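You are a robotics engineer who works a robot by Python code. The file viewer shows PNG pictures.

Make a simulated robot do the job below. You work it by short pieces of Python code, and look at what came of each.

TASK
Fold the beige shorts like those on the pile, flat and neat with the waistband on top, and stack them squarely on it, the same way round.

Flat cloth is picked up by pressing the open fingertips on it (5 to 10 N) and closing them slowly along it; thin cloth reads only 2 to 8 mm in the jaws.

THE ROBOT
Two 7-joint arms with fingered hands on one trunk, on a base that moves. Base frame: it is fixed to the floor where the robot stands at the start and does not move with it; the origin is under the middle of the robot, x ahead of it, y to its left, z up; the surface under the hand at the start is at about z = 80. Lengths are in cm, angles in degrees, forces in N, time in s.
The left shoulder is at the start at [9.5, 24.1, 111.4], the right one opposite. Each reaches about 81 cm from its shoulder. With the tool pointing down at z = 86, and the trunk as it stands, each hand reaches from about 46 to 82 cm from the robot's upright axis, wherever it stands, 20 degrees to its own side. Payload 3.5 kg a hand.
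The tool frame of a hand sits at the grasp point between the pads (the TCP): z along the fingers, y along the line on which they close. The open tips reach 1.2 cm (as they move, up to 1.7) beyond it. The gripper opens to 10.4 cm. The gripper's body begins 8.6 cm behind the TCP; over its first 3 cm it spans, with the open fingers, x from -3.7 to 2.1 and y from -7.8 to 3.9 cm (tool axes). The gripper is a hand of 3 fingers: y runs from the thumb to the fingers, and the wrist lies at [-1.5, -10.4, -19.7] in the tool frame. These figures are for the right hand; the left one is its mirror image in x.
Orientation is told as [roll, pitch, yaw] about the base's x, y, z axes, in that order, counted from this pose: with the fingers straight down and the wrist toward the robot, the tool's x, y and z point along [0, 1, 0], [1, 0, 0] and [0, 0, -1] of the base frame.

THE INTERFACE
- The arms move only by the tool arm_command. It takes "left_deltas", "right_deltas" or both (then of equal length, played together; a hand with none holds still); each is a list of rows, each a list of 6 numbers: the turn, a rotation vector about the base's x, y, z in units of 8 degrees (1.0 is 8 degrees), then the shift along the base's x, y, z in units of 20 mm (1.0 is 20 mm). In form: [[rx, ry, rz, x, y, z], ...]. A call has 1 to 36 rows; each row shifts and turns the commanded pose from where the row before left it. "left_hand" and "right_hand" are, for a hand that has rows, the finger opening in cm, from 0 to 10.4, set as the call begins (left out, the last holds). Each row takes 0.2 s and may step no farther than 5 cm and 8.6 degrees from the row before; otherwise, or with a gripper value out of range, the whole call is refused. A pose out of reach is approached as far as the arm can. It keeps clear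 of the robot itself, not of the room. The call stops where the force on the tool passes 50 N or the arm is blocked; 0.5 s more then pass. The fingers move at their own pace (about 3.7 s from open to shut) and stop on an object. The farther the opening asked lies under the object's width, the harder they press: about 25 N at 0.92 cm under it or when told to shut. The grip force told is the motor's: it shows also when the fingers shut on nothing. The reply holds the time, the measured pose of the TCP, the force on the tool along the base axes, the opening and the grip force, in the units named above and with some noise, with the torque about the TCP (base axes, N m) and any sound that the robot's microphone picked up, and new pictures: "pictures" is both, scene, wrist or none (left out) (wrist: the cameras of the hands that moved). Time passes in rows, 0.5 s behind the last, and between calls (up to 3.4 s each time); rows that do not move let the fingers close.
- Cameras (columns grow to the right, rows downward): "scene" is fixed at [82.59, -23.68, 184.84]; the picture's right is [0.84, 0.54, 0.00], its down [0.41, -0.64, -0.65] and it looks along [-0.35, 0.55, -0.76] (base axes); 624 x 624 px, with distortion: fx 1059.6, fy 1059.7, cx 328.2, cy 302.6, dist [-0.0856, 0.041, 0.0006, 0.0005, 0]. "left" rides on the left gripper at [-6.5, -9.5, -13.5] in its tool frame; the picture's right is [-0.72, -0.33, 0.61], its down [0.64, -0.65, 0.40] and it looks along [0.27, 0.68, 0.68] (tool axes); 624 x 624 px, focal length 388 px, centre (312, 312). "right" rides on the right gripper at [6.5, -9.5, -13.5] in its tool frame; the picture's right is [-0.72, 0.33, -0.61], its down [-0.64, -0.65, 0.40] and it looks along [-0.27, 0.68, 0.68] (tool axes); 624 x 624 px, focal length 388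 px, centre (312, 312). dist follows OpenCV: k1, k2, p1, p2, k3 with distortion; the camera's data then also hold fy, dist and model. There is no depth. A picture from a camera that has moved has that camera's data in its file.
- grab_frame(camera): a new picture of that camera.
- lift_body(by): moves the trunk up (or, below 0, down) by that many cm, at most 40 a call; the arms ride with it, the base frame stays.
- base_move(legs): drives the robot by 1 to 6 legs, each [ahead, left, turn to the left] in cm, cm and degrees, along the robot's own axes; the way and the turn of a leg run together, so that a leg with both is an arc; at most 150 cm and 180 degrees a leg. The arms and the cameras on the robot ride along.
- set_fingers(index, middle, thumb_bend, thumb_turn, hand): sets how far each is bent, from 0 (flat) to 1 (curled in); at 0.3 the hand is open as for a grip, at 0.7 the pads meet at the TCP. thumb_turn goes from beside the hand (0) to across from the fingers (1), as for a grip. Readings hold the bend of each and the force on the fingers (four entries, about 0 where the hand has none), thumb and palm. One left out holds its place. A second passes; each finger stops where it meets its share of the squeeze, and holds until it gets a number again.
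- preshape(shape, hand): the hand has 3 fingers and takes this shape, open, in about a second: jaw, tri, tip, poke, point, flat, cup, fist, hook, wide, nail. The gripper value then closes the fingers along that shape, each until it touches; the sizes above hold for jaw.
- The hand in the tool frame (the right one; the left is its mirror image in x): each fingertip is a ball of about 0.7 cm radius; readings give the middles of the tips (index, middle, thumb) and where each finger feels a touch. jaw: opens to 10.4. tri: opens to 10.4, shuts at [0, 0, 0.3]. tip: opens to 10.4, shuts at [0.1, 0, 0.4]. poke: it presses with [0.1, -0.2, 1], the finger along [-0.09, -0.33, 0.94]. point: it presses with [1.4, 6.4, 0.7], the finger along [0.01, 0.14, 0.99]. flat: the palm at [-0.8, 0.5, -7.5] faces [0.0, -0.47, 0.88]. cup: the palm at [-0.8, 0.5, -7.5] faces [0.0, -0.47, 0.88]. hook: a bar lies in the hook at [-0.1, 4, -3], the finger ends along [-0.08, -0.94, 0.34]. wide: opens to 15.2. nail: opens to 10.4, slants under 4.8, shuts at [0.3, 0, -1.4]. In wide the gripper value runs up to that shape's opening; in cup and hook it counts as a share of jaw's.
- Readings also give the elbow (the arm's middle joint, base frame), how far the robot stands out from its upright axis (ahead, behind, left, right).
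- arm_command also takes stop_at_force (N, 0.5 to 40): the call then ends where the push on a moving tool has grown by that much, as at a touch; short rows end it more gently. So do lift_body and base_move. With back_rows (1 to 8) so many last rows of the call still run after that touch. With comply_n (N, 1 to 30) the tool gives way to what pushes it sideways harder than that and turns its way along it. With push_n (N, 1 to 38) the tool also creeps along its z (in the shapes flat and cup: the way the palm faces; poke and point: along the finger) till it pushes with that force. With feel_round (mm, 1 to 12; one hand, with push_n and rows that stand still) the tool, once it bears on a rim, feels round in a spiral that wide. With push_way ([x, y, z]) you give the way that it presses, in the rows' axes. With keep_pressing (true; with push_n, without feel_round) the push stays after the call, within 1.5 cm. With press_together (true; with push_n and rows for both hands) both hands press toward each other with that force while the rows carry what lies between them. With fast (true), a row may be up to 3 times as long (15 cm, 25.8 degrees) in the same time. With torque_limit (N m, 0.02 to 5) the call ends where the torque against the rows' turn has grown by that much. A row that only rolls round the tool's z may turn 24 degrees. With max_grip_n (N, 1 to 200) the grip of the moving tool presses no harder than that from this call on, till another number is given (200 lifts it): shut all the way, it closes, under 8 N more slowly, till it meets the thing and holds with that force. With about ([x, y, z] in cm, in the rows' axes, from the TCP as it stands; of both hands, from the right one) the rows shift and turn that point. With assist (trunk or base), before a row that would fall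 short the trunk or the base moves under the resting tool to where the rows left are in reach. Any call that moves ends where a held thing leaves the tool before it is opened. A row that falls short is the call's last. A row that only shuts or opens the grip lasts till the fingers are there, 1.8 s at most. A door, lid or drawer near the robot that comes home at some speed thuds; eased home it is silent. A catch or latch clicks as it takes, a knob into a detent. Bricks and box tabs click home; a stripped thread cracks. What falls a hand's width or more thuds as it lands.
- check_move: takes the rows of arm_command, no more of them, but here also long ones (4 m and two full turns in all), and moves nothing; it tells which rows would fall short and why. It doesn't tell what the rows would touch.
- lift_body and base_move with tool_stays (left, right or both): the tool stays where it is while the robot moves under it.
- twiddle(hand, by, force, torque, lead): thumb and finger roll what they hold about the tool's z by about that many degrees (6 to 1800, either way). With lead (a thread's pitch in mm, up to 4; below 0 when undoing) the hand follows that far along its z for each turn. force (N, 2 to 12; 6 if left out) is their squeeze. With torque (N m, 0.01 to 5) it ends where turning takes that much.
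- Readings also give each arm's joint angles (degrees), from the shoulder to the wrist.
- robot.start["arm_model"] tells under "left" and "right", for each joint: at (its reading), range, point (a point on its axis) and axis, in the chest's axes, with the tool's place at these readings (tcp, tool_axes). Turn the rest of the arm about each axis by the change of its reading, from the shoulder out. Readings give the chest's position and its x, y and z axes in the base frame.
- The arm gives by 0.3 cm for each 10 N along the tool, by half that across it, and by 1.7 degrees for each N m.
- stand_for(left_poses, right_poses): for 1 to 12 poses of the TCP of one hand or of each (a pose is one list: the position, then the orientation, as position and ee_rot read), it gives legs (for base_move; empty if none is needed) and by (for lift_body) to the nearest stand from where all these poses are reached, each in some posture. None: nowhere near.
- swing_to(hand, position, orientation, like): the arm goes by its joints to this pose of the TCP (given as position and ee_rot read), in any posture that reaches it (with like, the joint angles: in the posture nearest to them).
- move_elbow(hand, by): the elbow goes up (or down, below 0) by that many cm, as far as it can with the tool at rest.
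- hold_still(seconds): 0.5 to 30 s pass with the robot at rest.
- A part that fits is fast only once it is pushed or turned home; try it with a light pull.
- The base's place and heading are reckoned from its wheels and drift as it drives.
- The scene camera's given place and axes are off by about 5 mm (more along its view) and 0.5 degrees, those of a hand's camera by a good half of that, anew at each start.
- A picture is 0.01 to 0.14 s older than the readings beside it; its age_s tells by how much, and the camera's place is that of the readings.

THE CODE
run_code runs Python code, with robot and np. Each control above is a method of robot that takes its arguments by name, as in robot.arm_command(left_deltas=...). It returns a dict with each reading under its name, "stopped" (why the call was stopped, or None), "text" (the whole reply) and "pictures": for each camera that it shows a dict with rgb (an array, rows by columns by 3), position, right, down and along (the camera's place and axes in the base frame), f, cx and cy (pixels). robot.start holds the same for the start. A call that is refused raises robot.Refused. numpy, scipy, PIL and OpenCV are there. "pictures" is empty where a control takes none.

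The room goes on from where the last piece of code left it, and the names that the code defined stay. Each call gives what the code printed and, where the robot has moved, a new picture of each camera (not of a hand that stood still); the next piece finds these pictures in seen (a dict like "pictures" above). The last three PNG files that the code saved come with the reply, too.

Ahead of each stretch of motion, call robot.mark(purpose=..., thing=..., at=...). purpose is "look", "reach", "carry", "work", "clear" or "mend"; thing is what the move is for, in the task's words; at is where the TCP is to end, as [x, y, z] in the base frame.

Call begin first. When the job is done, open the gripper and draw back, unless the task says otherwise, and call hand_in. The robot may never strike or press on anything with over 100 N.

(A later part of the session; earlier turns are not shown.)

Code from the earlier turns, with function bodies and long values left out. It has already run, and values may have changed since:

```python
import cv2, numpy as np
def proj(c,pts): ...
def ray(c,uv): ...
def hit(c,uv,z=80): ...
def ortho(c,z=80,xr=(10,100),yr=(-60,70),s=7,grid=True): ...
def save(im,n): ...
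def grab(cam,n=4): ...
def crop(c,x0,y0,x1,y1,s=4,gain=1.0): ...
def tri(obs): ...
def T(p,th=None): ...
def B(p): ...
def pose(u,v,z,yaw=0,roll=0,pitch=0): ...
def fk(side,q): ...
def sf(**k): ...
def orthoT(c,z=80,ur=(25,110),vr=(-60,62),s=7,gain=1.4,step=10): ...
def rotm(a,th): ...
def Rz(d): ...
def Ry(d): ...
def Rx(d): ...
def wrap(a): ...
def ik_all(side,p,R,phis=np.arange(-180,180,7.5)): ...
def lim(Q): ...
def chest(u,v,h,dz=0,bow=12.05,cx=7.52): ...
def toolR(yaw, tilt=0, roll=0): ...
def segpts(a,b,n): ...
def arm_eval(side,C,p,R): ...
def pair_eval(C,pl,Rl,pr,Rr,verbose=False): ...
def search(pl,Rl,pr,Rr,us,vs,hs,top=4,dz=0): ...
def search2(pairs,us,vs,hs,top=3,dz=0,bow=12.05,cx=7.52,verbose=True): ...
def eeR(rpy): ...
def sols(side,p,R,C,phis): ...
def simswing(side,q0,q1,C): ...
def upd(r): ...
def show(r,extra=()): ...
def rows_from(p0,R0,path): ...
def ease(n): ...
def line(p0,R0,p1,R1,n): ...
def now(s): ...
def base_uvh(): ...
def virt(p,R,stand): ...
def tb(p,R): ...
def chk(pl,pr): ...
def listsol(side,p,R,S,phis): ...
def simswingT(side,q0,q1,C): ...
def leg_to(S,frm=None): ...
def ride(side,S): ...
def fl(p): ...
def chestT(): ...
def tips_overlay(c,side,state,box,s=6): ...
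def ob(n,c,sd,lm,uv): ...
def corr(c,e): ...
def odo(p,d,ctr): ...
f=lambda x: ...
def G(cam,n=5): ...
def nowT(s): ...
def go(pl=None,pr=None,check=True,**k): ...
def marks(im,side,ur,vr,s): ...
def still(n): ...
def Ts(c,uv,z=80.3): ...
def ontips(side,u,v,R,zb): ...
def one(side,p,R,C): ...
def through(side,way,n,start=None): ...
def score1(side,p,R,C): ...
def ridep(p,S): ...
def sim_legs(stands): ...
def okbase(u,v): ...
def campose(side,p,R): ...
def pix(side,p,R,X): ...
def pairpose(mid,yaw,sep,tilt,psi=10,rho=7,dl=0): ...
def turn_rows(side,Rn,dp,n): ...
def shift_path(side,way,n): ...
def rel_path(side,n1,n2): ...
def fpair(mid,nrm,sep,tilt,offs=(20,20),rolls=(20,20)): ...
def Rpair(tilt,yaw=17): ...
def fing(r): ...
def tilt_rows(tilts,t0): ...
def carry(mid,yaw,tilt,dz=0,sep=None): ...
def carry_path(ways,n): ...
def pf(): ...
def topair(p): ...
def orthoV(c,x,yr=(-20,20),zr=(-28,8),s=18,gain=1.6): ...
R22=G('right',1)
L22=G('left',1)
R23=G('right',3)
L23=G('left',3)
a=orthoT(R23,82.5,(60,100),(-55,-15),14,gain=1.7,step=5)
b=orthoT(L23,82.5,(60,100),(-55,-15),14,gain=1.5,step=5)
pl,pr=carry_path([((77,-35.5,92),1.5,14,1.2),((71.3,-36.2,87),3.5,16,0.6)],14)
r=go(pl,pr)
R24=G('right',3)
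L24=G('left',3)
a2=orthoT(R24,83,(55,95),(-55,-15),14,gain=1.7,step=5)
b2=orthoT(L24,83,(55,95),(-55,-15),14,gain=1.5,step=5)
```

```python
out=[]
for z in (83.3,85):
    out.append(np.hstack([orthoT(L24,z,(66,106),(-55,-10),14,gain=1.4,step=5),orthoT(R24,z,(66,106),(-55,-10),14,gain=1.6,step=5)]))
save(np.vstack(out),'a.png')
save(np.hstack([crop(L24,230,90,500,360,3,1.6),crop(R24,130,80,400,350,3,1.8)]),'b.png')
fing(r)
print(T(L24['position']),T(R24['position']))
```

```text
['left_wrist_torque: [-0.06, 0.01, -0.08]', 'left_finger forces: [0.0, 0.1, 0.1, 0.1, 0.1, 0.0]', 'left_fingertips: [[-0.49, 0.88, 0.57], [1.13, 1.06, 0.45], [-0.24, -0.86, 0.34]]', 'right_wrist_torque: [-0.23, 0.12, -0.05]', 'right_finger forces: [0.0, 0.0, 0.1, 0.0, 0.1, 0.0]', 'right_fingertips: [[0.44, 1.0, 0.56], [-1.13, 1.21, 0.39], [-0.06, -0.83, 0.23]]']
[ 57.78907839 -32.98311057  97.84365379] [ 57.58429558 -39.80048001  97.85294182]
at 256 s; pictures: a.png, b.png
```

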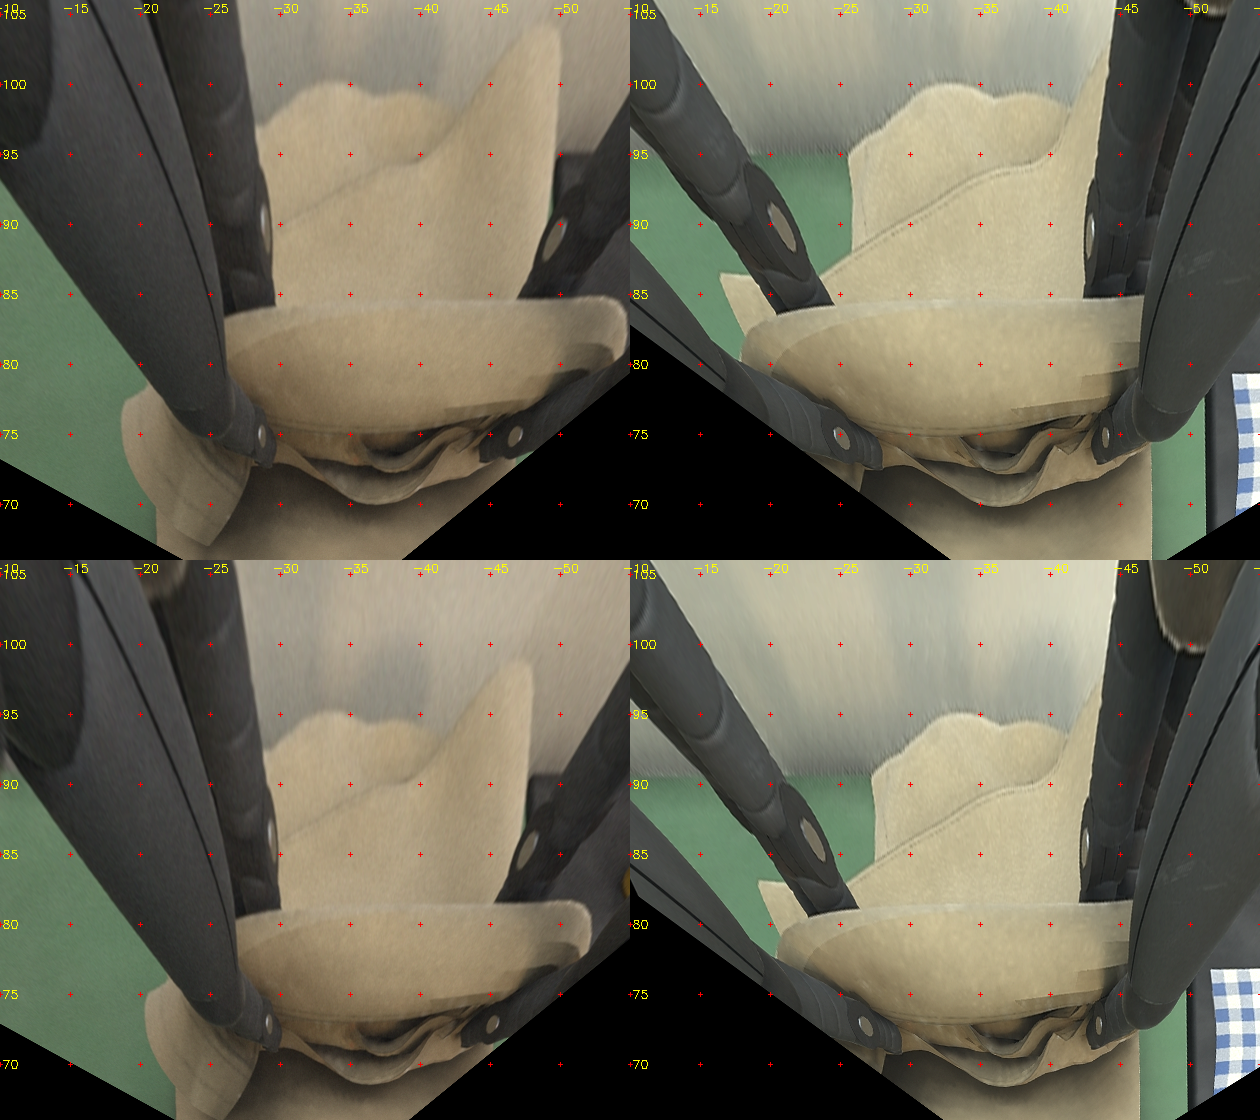

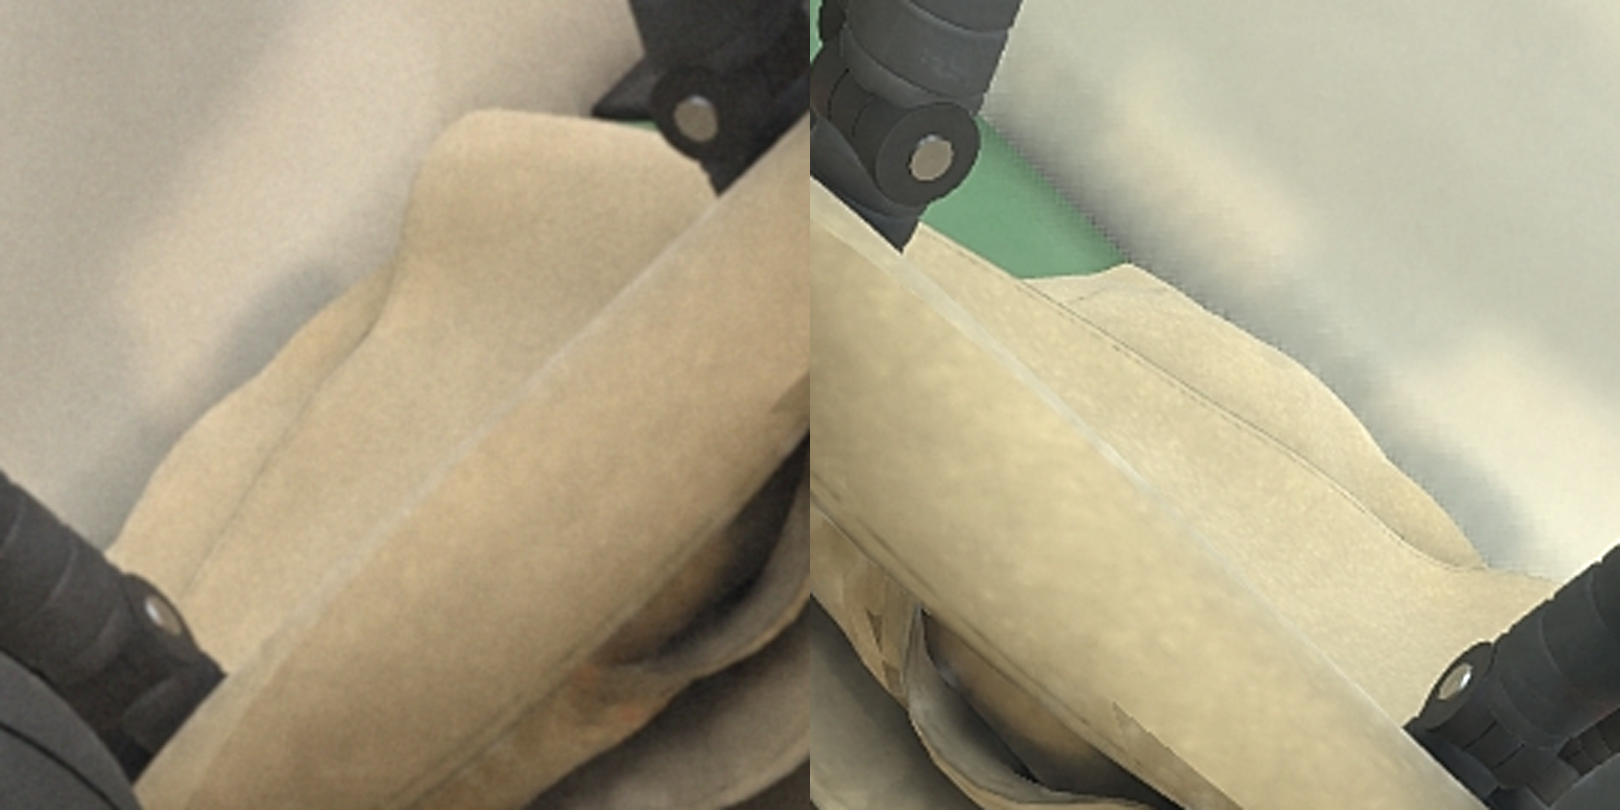

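```python
pl,pr=carry_path([((69.4,-36.5,84.9),2.5,12,0)],7)
r=go(pl,pr)
pl,pr=carry_path([((67.2,-36.6,85.3),2.5,6,0)],11)
robot.mark(purpose='clear',thing='folded beige shorts on the pile',at=[float(x) for x in pr[-1][0]])
r=go(pl,pr,left_hand=7.5,right_hand=7.5)
R25=G('right',3);L25=G('left',3)
save(np.hstack([crop(L25,0,0,624,624,1.4,1.4),crop(R25,0,0,624,624,1.4,1.6)]),'b.png')
ur,vr,s=(55,100),(-55,-12),15
save(np.hstack([marks(marks(orthoT(c_,84,ur,vr,s,gain=1.5,step=5),'left',ur,vr,s),'right',ur,vr,s) for c_ in (L25,R25)]),'a.png')
```

```text
t 257.8 stopped None base [24.1, -21.43, 10.4] chest [31.59, -20.05, 111.8]
  left uvz [ 69.22 -29.94  85.27] rot [-4.8, -12.5, 7.0] F [3.9, -2.4, 6.0] gap 0.08 grip 24.9 elbow [ 57.1   3.4 102.6] q [84.1, 25.9, -90.4, 119.0, 22.4, -86.4, 92.3]
  right uvz [ 69.93 -43.01  85.23] rot [4.8, -12.8, 27.1] F [3.2, 5.8, 6.9] gap 0.42 grip 25.3 elbow [ 45.4 -73.7 109. ] q [97.9, 44.5, -104.7, 121.1, 27.7, -55.9, 84.4]
t 261.0 stopped None base [24.09, -21.43, 10.4] chest [31.6, -20.07, 111.79]
  left uvz [ 66.78 -30.02  85.03] rot [-5.9, -5.5, 7.0] F [0.8, 0.9, 2.0] gap 4.83 grip 0.3 elbow [ 57.1   3.3 102.5] q [83.7, 25.8, -87.4, 120.3, 30.4, -88.1, 91.4]
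  right uvz [ 67.2  -43.13  84.99] rot [6.4, -5.5, 26.5] F [1.3, 0.0, 2.6] gap 7.49 grip 0.1 elbow [ 45.1 -74.  109.9] q [100.1, 45.4, -104.6, 123.1, 38.4, -57.4, 81.4]
at 261 s; pictures: scene, right, left, b.png, a.png
```

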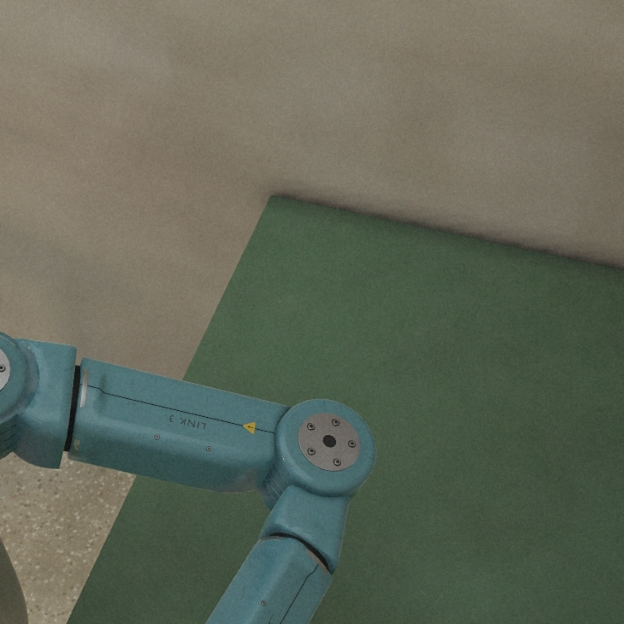

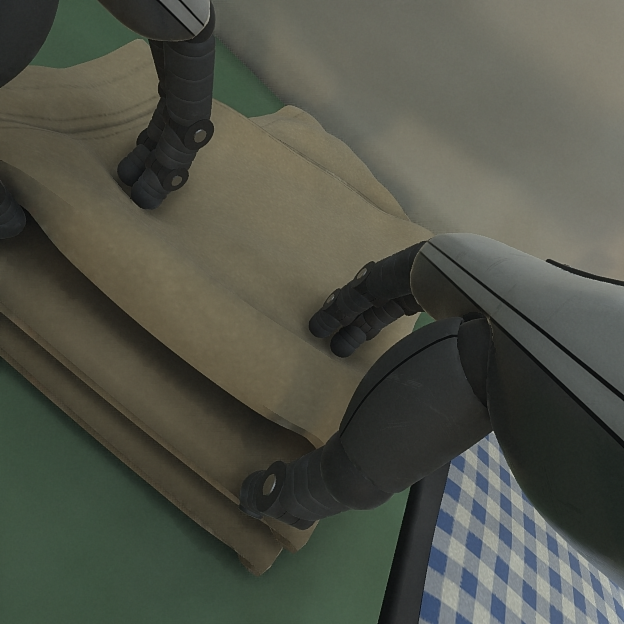

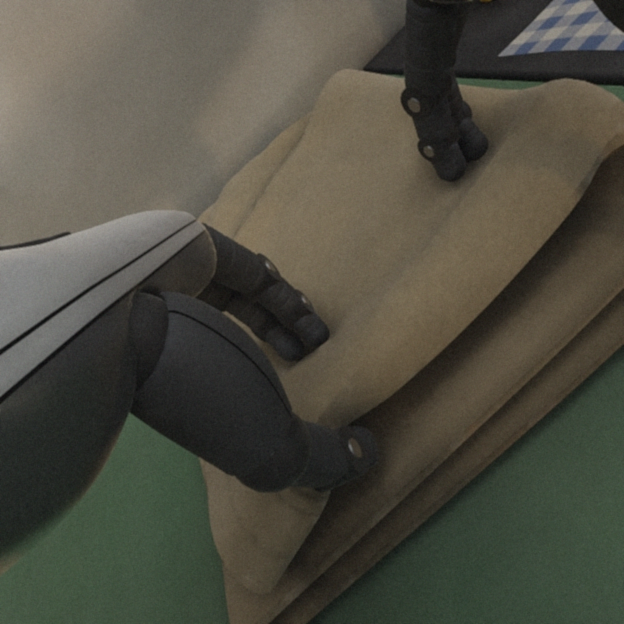

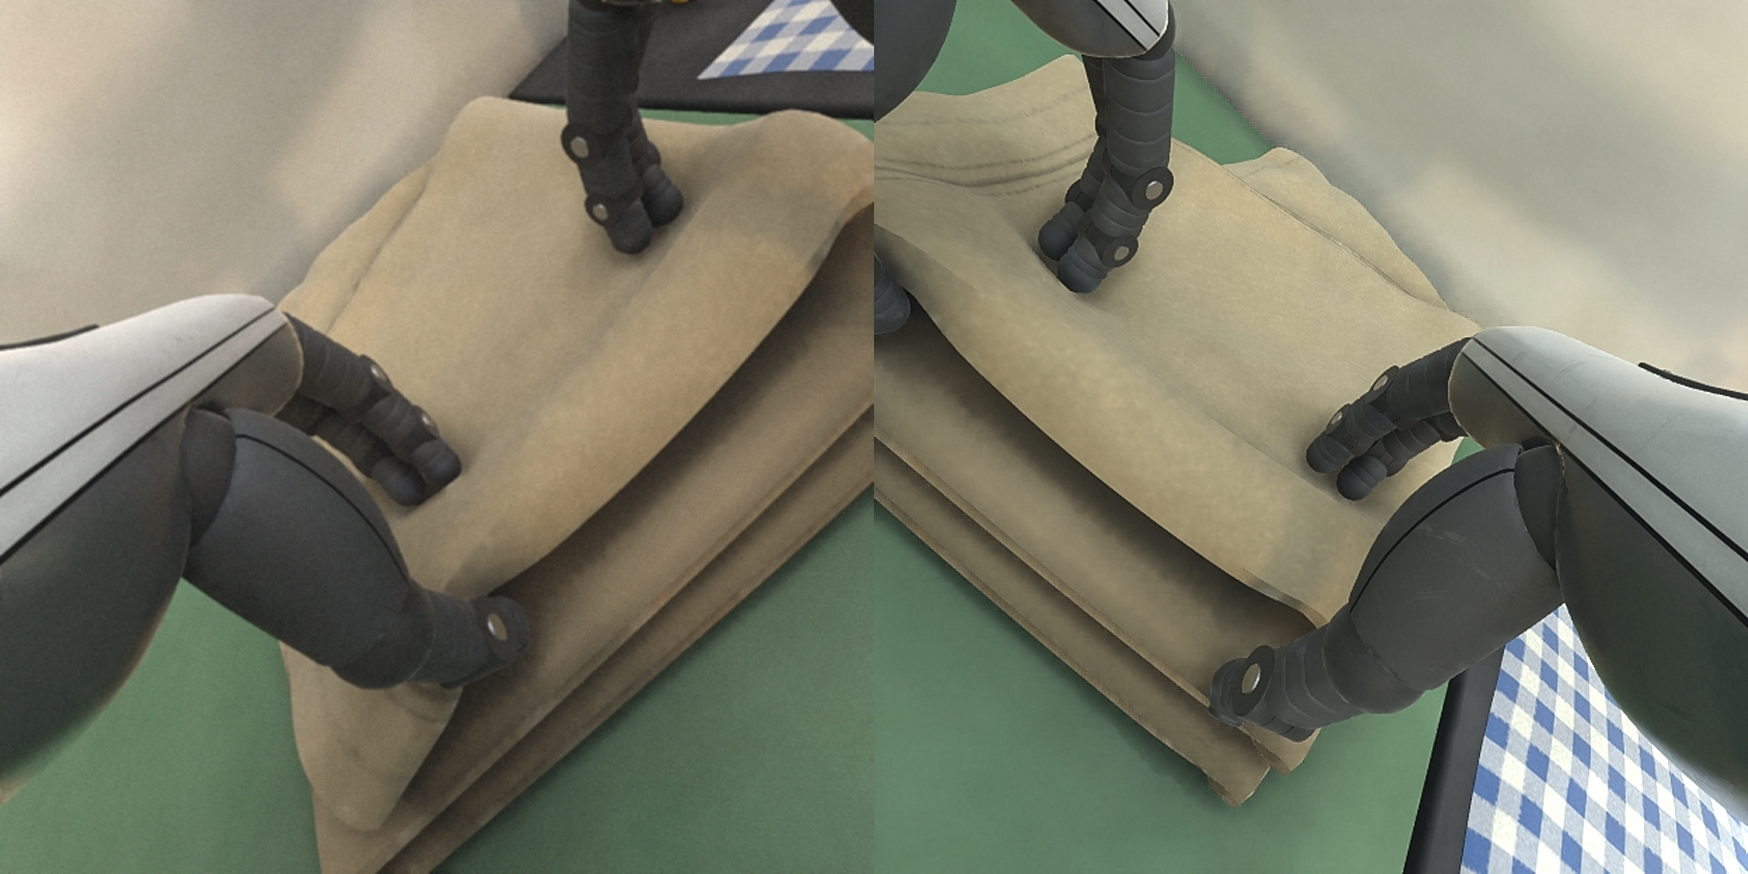

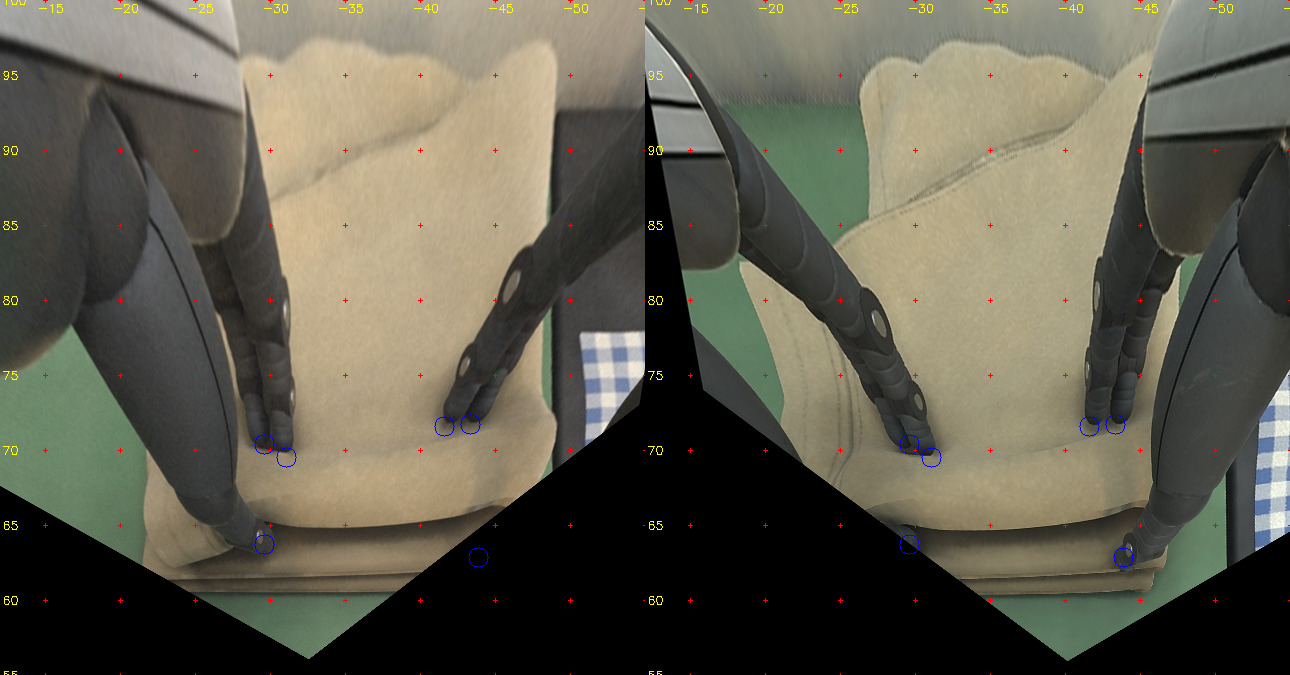

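```python
pL,RL=nowT('left');pR,RR=nowT('right')
pl=through('left',[(pL+[-1.0,0,2.5],RL),((67,-21,97),toolR(-14,-4,-4))],13)
pr=through('right',[(pR+[-1.0,0,2.5],RR),((67,-48,97),toolR(20,-4,4))],13)
robot.mark(purpose='clear',thing='folded beige shorts on the pile',at=[float(x) for x in pr[-1][0]])
r=go(pl,pr,left_hand=7.5,right_hand=7.5)
R26=G('right',6);L26=G('left',6)
save(np.hstack([crop(L26,0,0,624,624,1.4,1.3),crop(R26,0,0,624,624,1.4,1.5)]),'b.png')
ur,vr,s=(55,100),(-55,-12),16
save(np.hstack([orthoT(c_,84.3,ur,vr,s,gain=1.5,step=5) for c_ in (L26,R26)]),'a.png')
```

```text
t 264.5 stopped None base [24.09, -21.43, 10.4] chest [31.62, -20.06, 111.75]
  left uvz [ 66.98 -20.97  96.94] rot [-4.1, 4.1, 2.2] F [0.2, -0.2, -0.8] gap 7.18 grip 0.1 elbow [ 55.4  10.8 109.7] q [96.2, 41.1, -70.9, 123.8, 64.3, -91.4, 71.5]
  right uvz [ 67.03 -48.02  97.  ] rot [3.9, 4.2, 36.2] F [-0.7, -0.7, 0.7] gap 7.52 grip 0.1 elbow [ 42.3 -75.8 117.3] q [119.6, 50.8, -99.7, 115.5, 82.4, -61.4, 44.2]
at 265 s; pictures: scene, right, left, b.png, a.png
```

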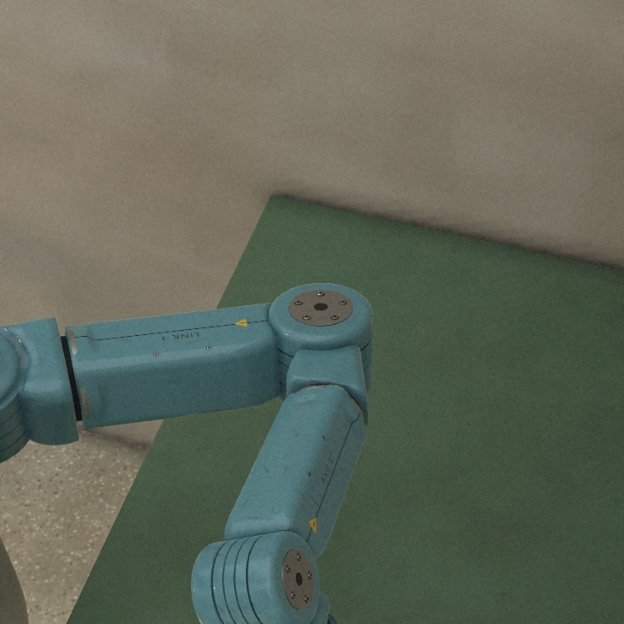

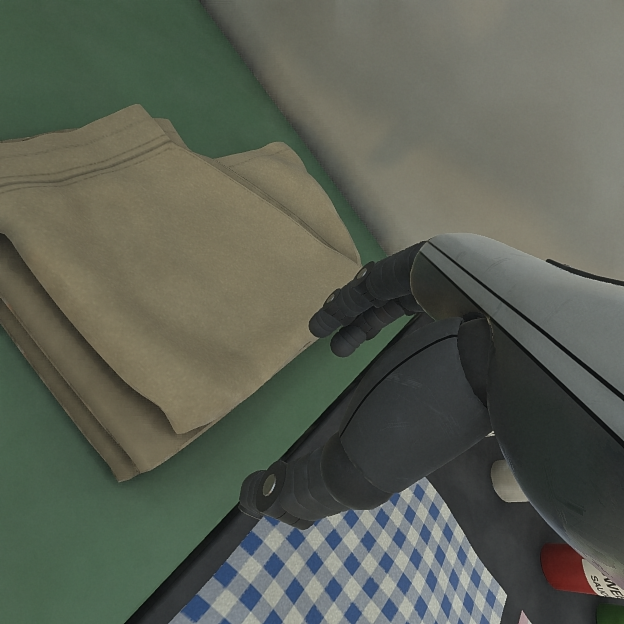

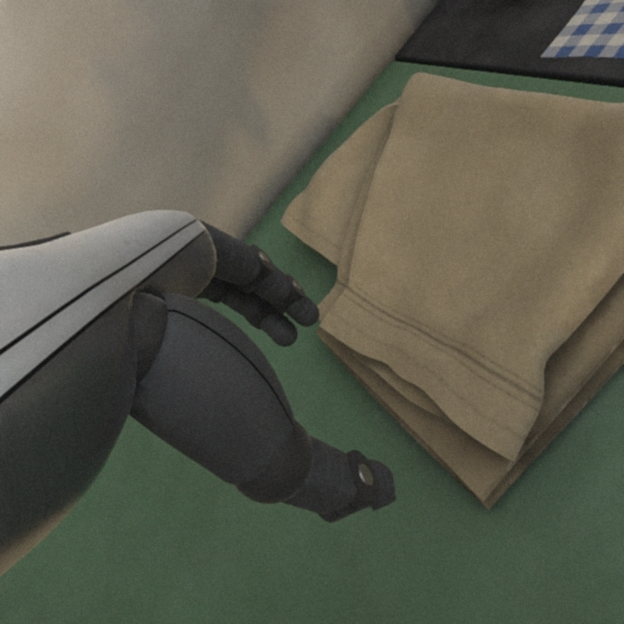

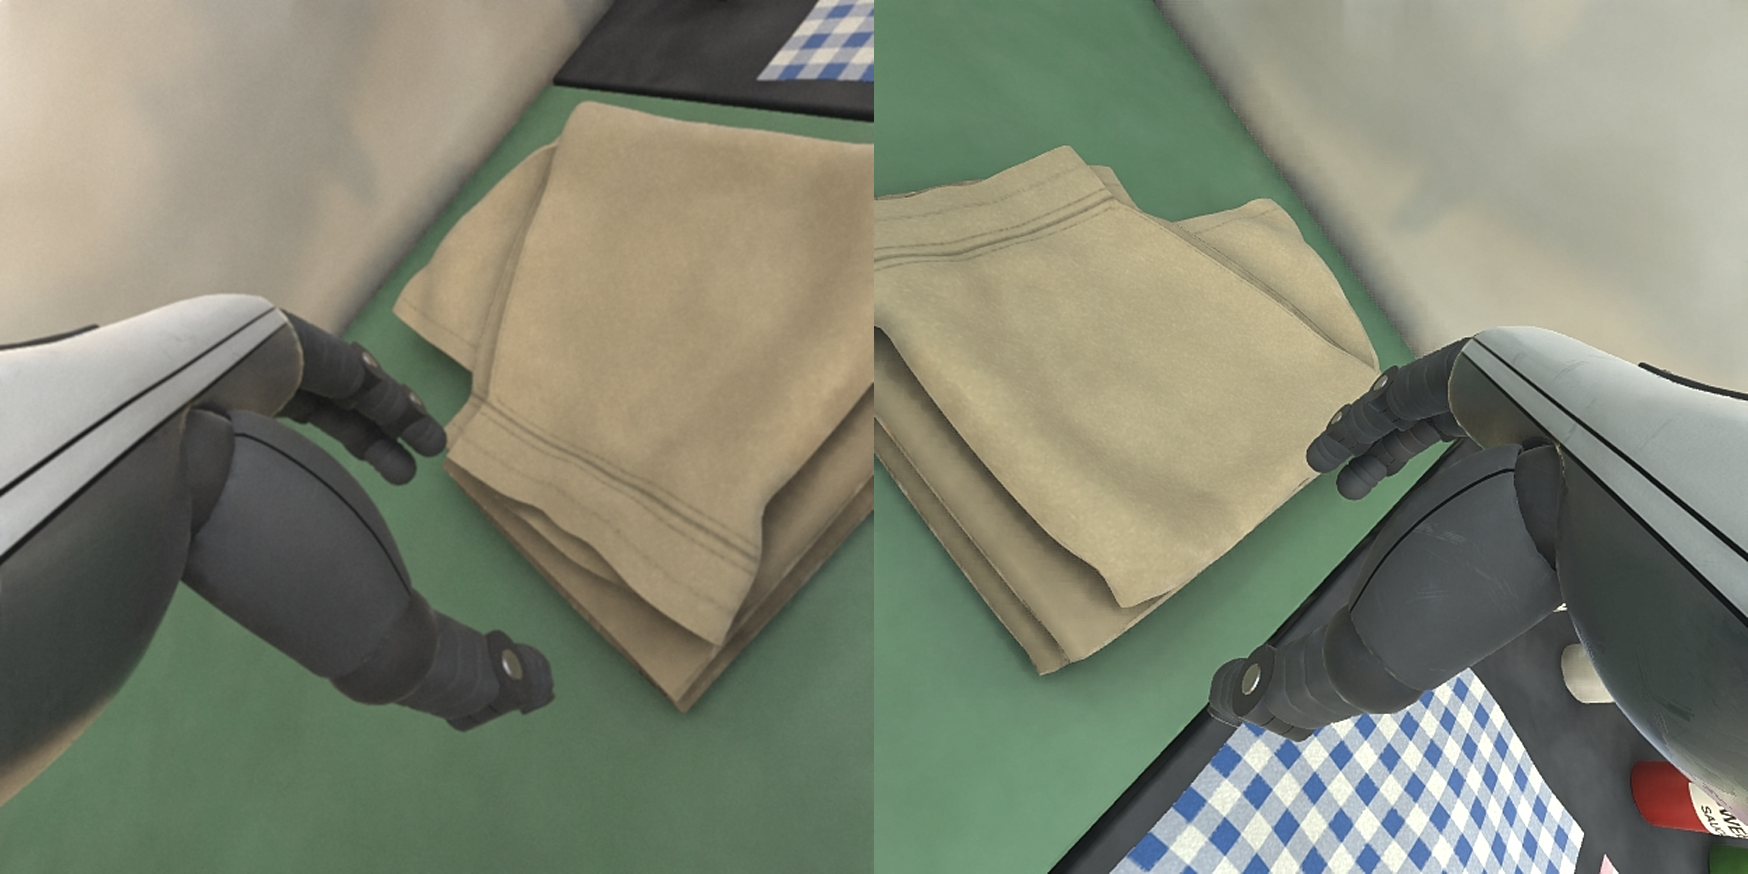

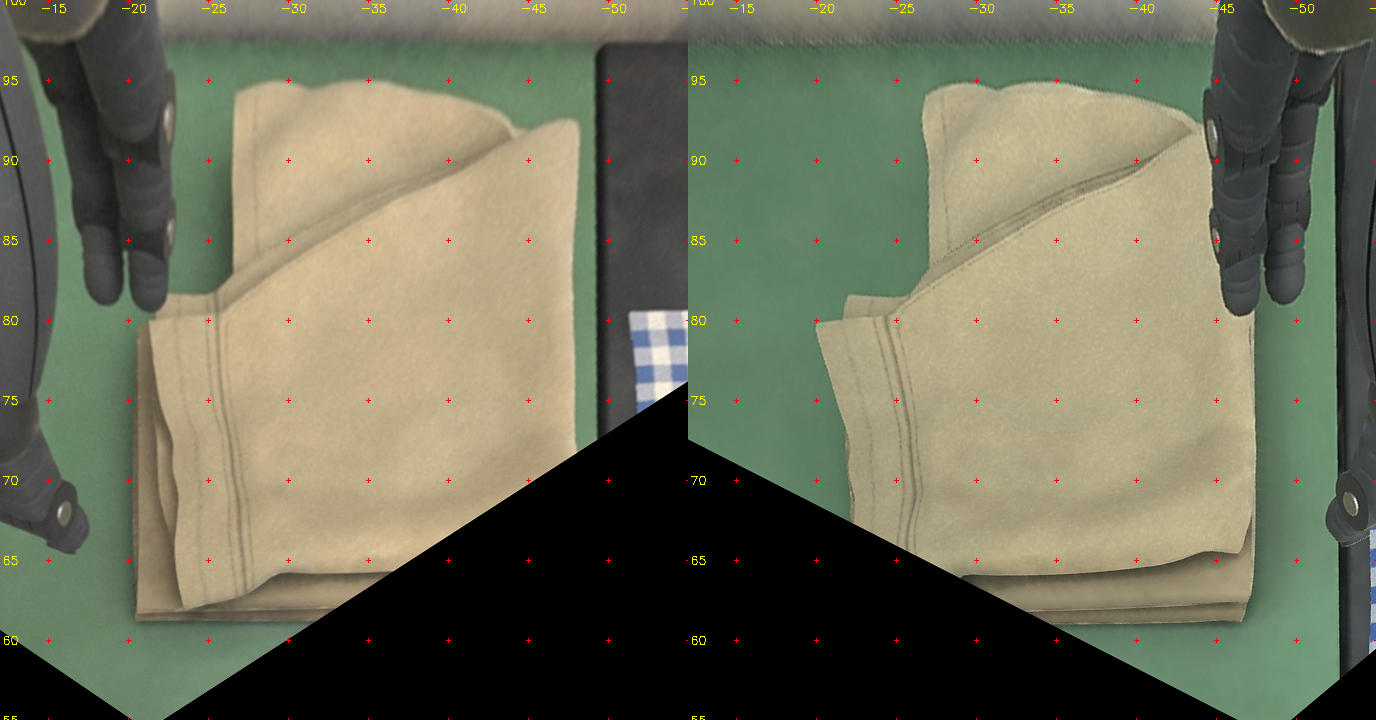

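```python
ur,vr,s=(58,98),(-52,-16),10
def gray(c,z):
    us=np.arange(ur[1],ur[0],-1/s);vs=np.arange(vr[1],vr[0],-1/s);U,V=np.meshgrid(us,vs,indexing='ij')
    uv=np.nan_to_num(proj(c,B(np.stack([U,V,np.full_like(U,z)],-1))),nan=-10).astype(np.float32)
    g=c['rgb'].astype(np.float32).mean(2)
    return cv2.remap(g,uv[...,0],uv[...,1],cv2.INTER_CUBIC)
def hp(g): return cv2.GaussianBlur(g,(0,0),1.5)-cv2.GaussianBlur(g,(0,0),6)
def sweep(c1,c2,zs,w=10):
    out=[]
    for z in zs:
        a,b=hp(gray(c1,z)),hp(gray(c2,z));f=lambda x:cv2.GaussianBlur(x,(0,0),w)
        out.append(f(a*b)/np.sqrt(f(a*a)*f(b*b)+1e-6))
    out=np.array(out);return zs[out.argmax(0)],out.max(0)
zs=np.arange(81,89.5,0.15)
Zm,Cm=sweep(L26,R26,zs)
print('     '+' '.join('%5d'%v for v in range(-22,-49,-2)))
for u in range(94,61,-2):
    print(u,' ',' '.join(('%5.1f'%Zm[int((ur[1]-u)*s),int((vr[1]-v)*s)] if Cm[int((ur[1]-u)*s),int((vr[1]-v)*s)]>0.55 else '    .') for v in range(-22,-49,-2)))
save(crop(L26,270,230,624,530,3.6,1.5),'a.png');save(crop(R26,0,180,330,500,3.6,1.7),'b.png')
```

```text
-22   -24   -26   -28   -30   -32   -34   -36   -38   -40   -42   -44   -46   -48
94       .     .  84.2  84.2  84.6  84.6  84.8  85.4  85.2  85.1  84.8     .     .     .
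92       .     .  84.2  84.2  84.6  84.9  85.1  85.2  85.1  85.1  84.9     .     .     .
90       .  83.6  83.6  83.6  89.4  89.3  86.3  86.0  84.9  85.2  85.2  88.8     .     .
88       .  83.6  83.6  83.7  84.2  89.4  87.6  85.2  85.2  85.2  85.4     .     .     .
86       .  83.7  83.7  83.7     .  85.2  85.4  85.4  85.2  85.1     .     .  88.5  85.5
84       .  83.6  83.7     .     .  85.4  85.4  85.4  85.7  84.8     .  87.9  88.8  85.7
82    84.8  84.6     .     .  85.4  85.4  84.9  84.8  84.6  84.8  87.9     .  89.0  85.7
80       .  84.9     .     .  85.1  84.9  84.6  84.6  84.6  84.6     .  87.2  88.7     .
78    85.8  85.7     .  85.1  84.9  84.6  84.6  84.6  84.6  84.6  84.8     .  85.1     .
76    85.5  85.4  84.9  84.9  84.8  84.6  84.6  84.6  84.6  84.6  84.8  85.1  85.1  86.4
74    85.2  85.2  84.9  84.9  84.9  84.8  84.8  84.8  84.8  84.8  84.8  85.1  84.9  86.4
72    85.4  85.4  84.9  85.1  84.8  84.8  84.9  84.9  84.9  84.8     .     .     .     .
70       .  85.4  85.1  85.1  84.9  84.8  84.9  84.9  84.8     .     .     .     .     .
68       .     .     .     .  85.5  85.2  85.4  81.0     .     .     .     .     .     .
66       .     .     .     .  82.5  81.0  81.0  81.0     .     .     .     .     .     .
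64       .     .     .     .     .  81.3  81.0     .     .     .     .     .     .     .
62       .     .     .     .     .     .     .     .     .     .     .     .     .     .
at 265 s; pictures: a.png, b.png
```

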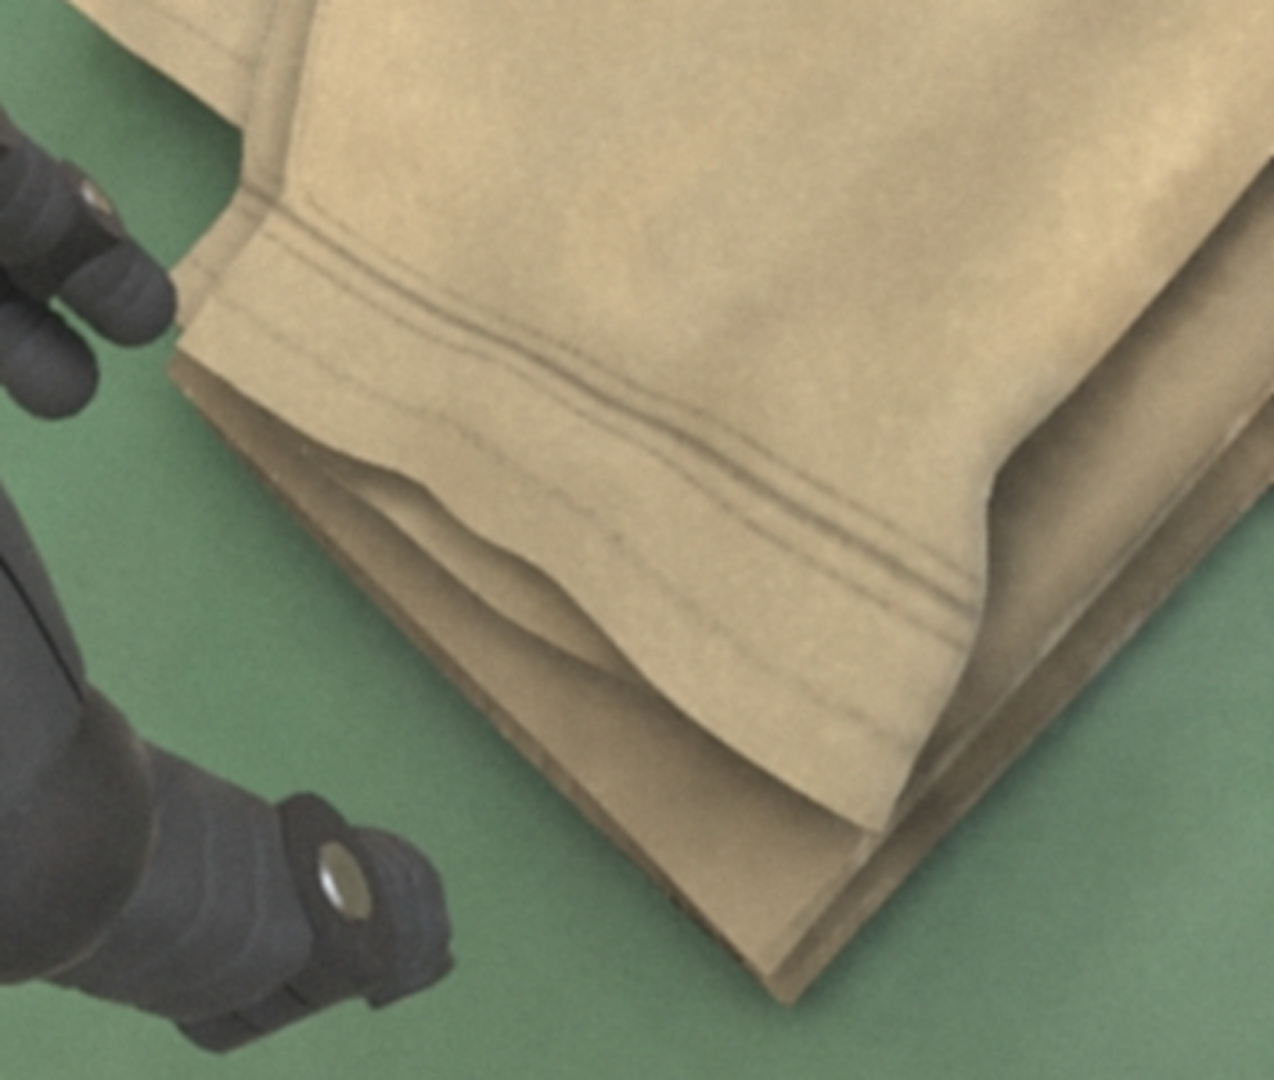

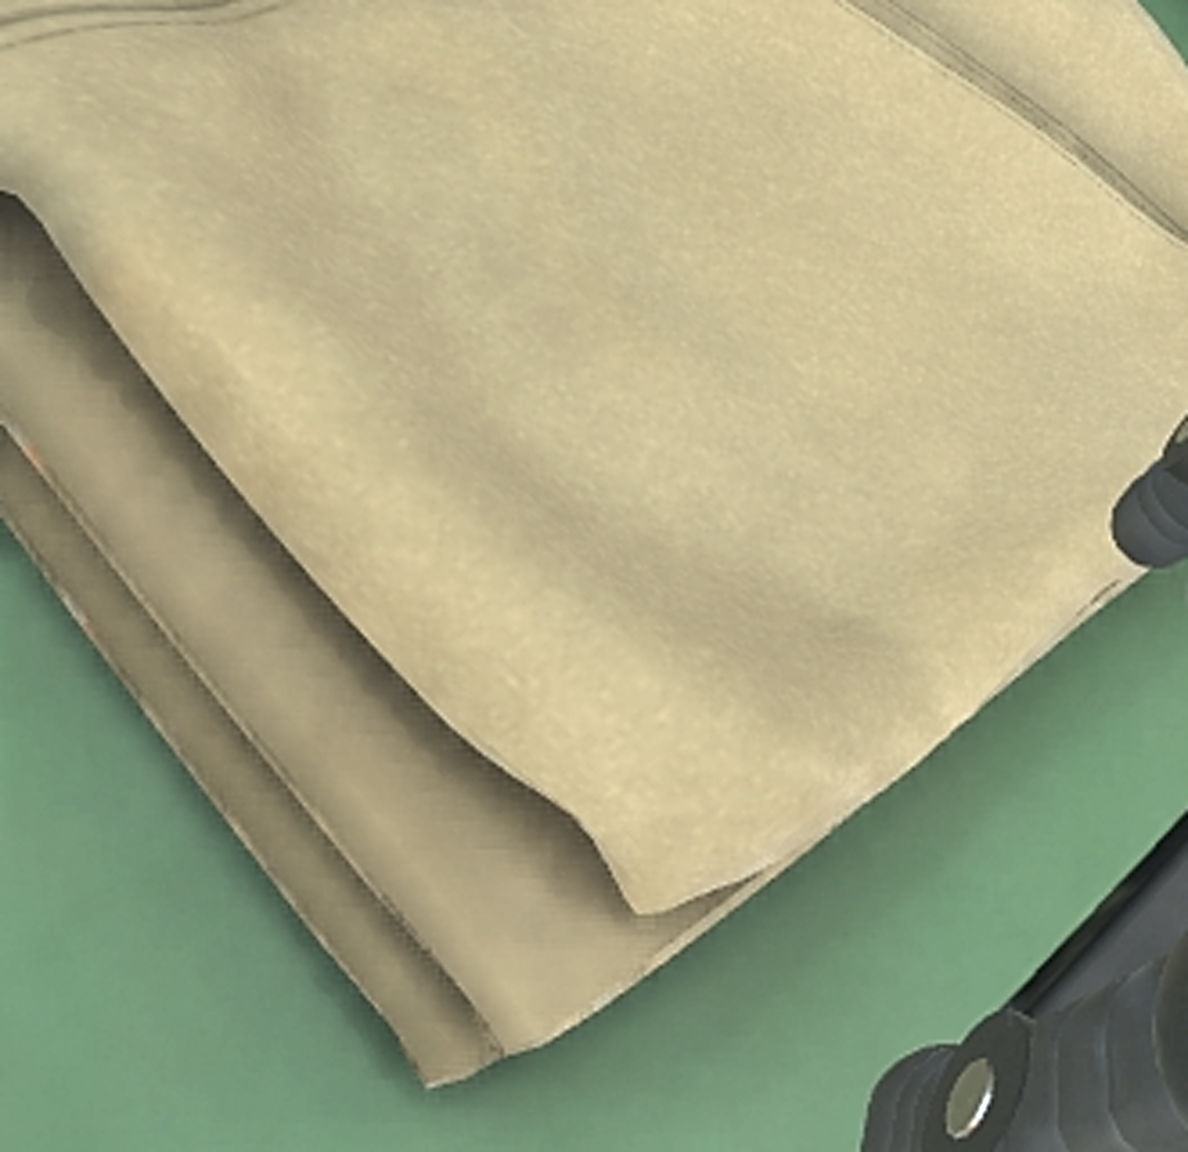

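```python
r=upd(robot.hold_still(seconds=6))
R27=G('right',6);L27=G('left',6)
ur,vr,s=(58,98),(-52,-16),18
a=orthoT(R26,84.3,ur,vr,s,gain=1.6,step=5);b=orthoT(R27,84.3,ur,vr,s,gain=1.6,step=5)
d=np.clip(128+4*(b.astype(int)-a.astype(int)),0,255).astype(np.uint8)
a2=orthoT(L26,84.3,ur,vr,s,gain=1.4,step=5);b2=orthoT(L27,84.3,ur,vr,s,gain=1.4,step=5)
d2=np.clip(128+4*(b2.astype(int)-a2.astype(int)),0,255).astype(np.uint8)
save(np.vstack([np.hstack([b2,d2]),np.hstack([b,d])]),'a.png')
```

```text
at 271 s; pictures: scene, a.png
```

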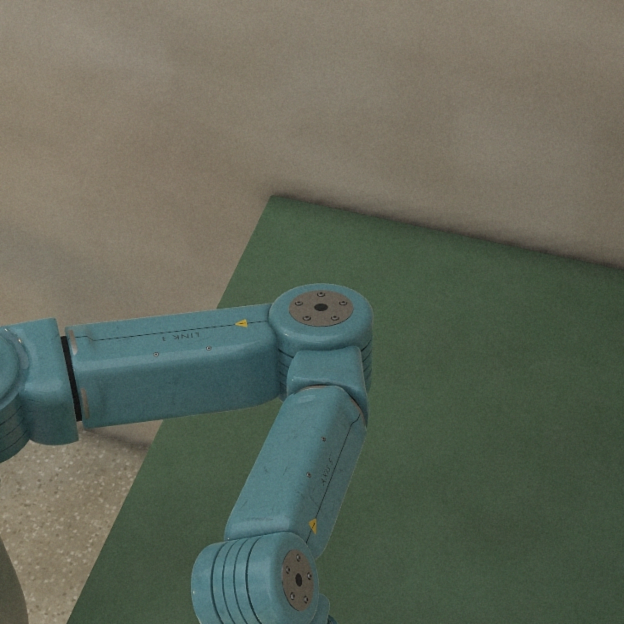

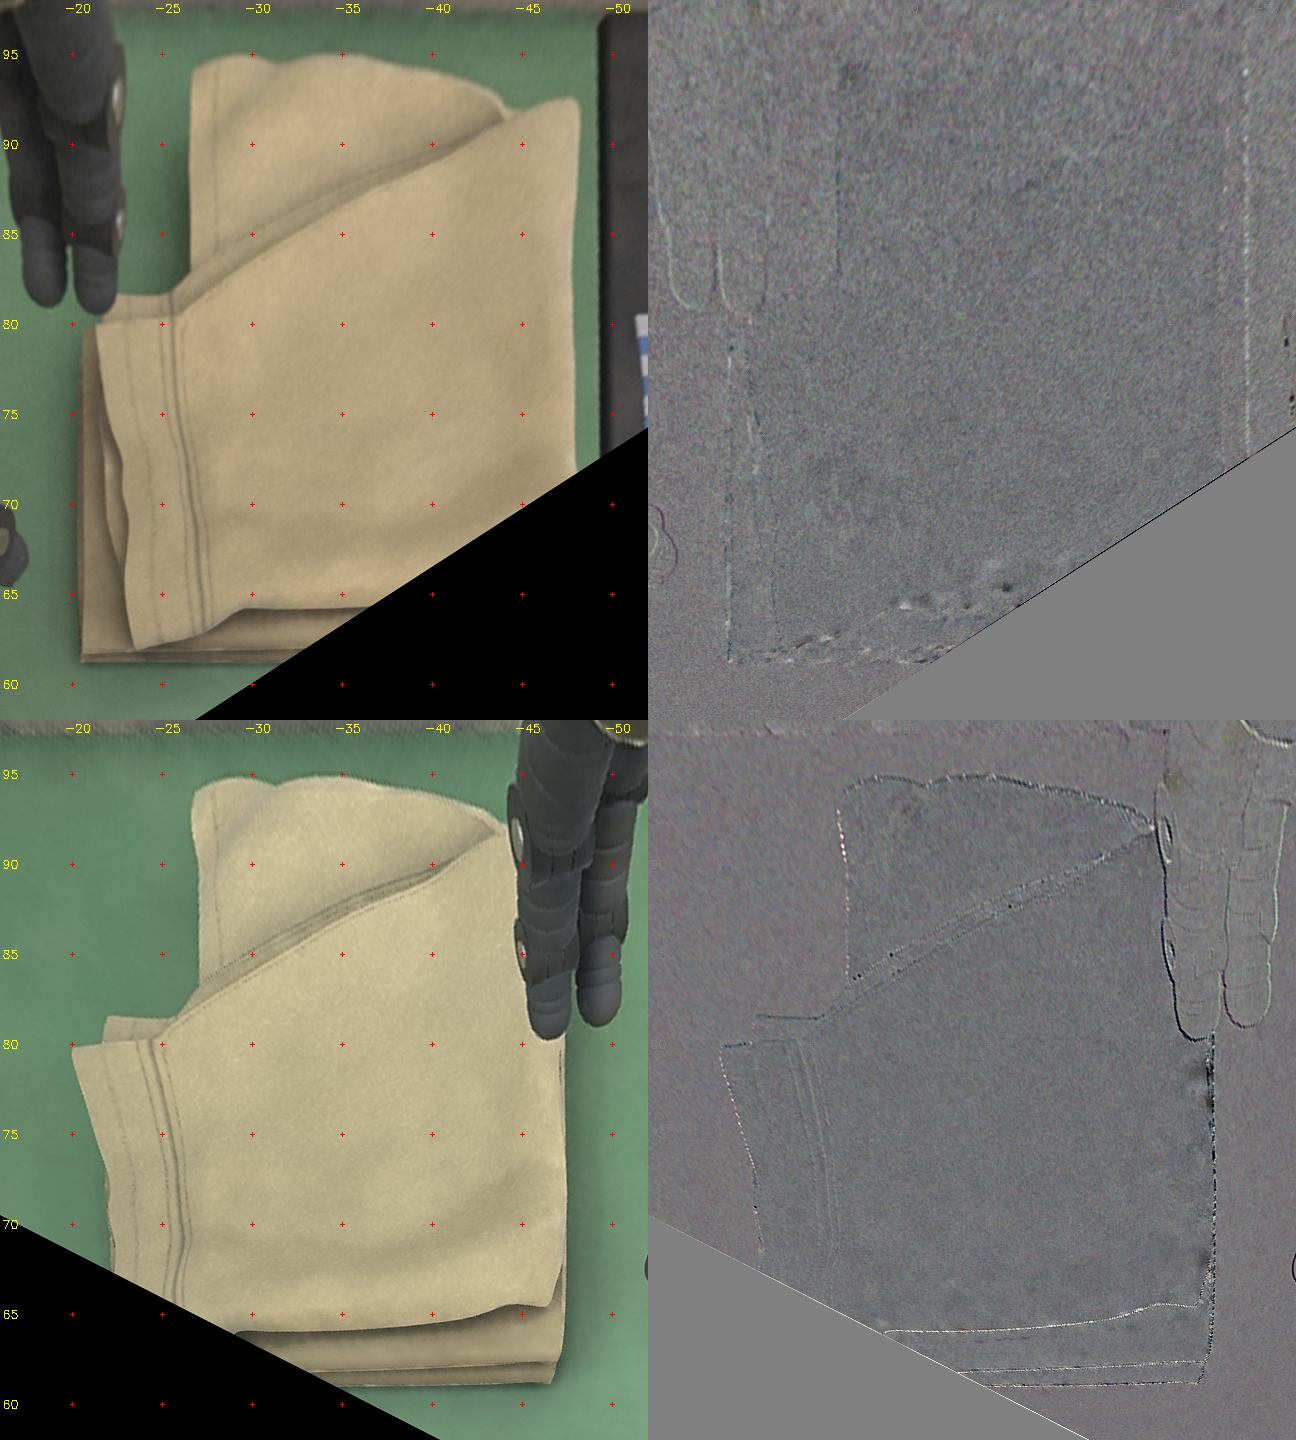

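```python
robot.mark(purpose='work',thing='press the beige shorts flat',at=[float(x) for x in B((66,-32,82))])
r=upd(robot.preshape(shape='flat',hand='left'));show(r);fing(r)
print(r['left_fingertips'],r['left_bend'])
L28=G('left',2);R28=G('right',2)
save(crop(L28,0,0,624,624,1.4,1.4),'a.png')
```

```text
t 271.4 stopped None base [24.09, -21.43, 10.4] chest [31.63, -20.06, 111.75]
  left uvz [ 66.99 -20.99  96.93] rot [-4.1, 4.1, 2.2] F [0.0, -0.4, -0.8] gap 9.61 grip 0.0 elbow [ 55.4  10.8 109.7] q [96.2, 41.0, -71.0, 123.7, 64.2, -91.4, 71.6]
  right uvz [ 67.02 -47.99  96.97] rot [3.9, 4.2, 36.2] F [-0.6, -0.6, 0.7] gap 7.52 grip 0.1 elbow [ 42.3 -75.8 117.3] q [119.6, 50.8, -99.7, 115.6, 82.4, -61.4, 44.3]
['left_wrist_torque: [0.05, -0.06, 0.0]', 'left_finger forces: [0.0, 0.0, 0.0, 0.0, 0.0, 0.1]', 'left_fingertips: [[-1.04, 9.14, -1.95], [1.13, 9.98, -1.41], [-4.62, 5.43, -4.73]]', 'right_wrist_torque: [0.04, -0.04, 0.0]', 'right_finger forces: [0.0, 0.0, 0.1, 0.0, 0.0, 0.0]', 'right_fingertips: [[0.63, 4.53, 0.43], [-1.1, 4.41, 0.38], [0.0, -4.48, 0.33]]']
[[-1.04, 9.14, -1.95], [1.13, 9.98, -1.41], [-4.62, 5.43, -4.73]] [0.05, 0.05, 0.21, 0.08]
at 271 s; pictures: scene, left, a.png
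```

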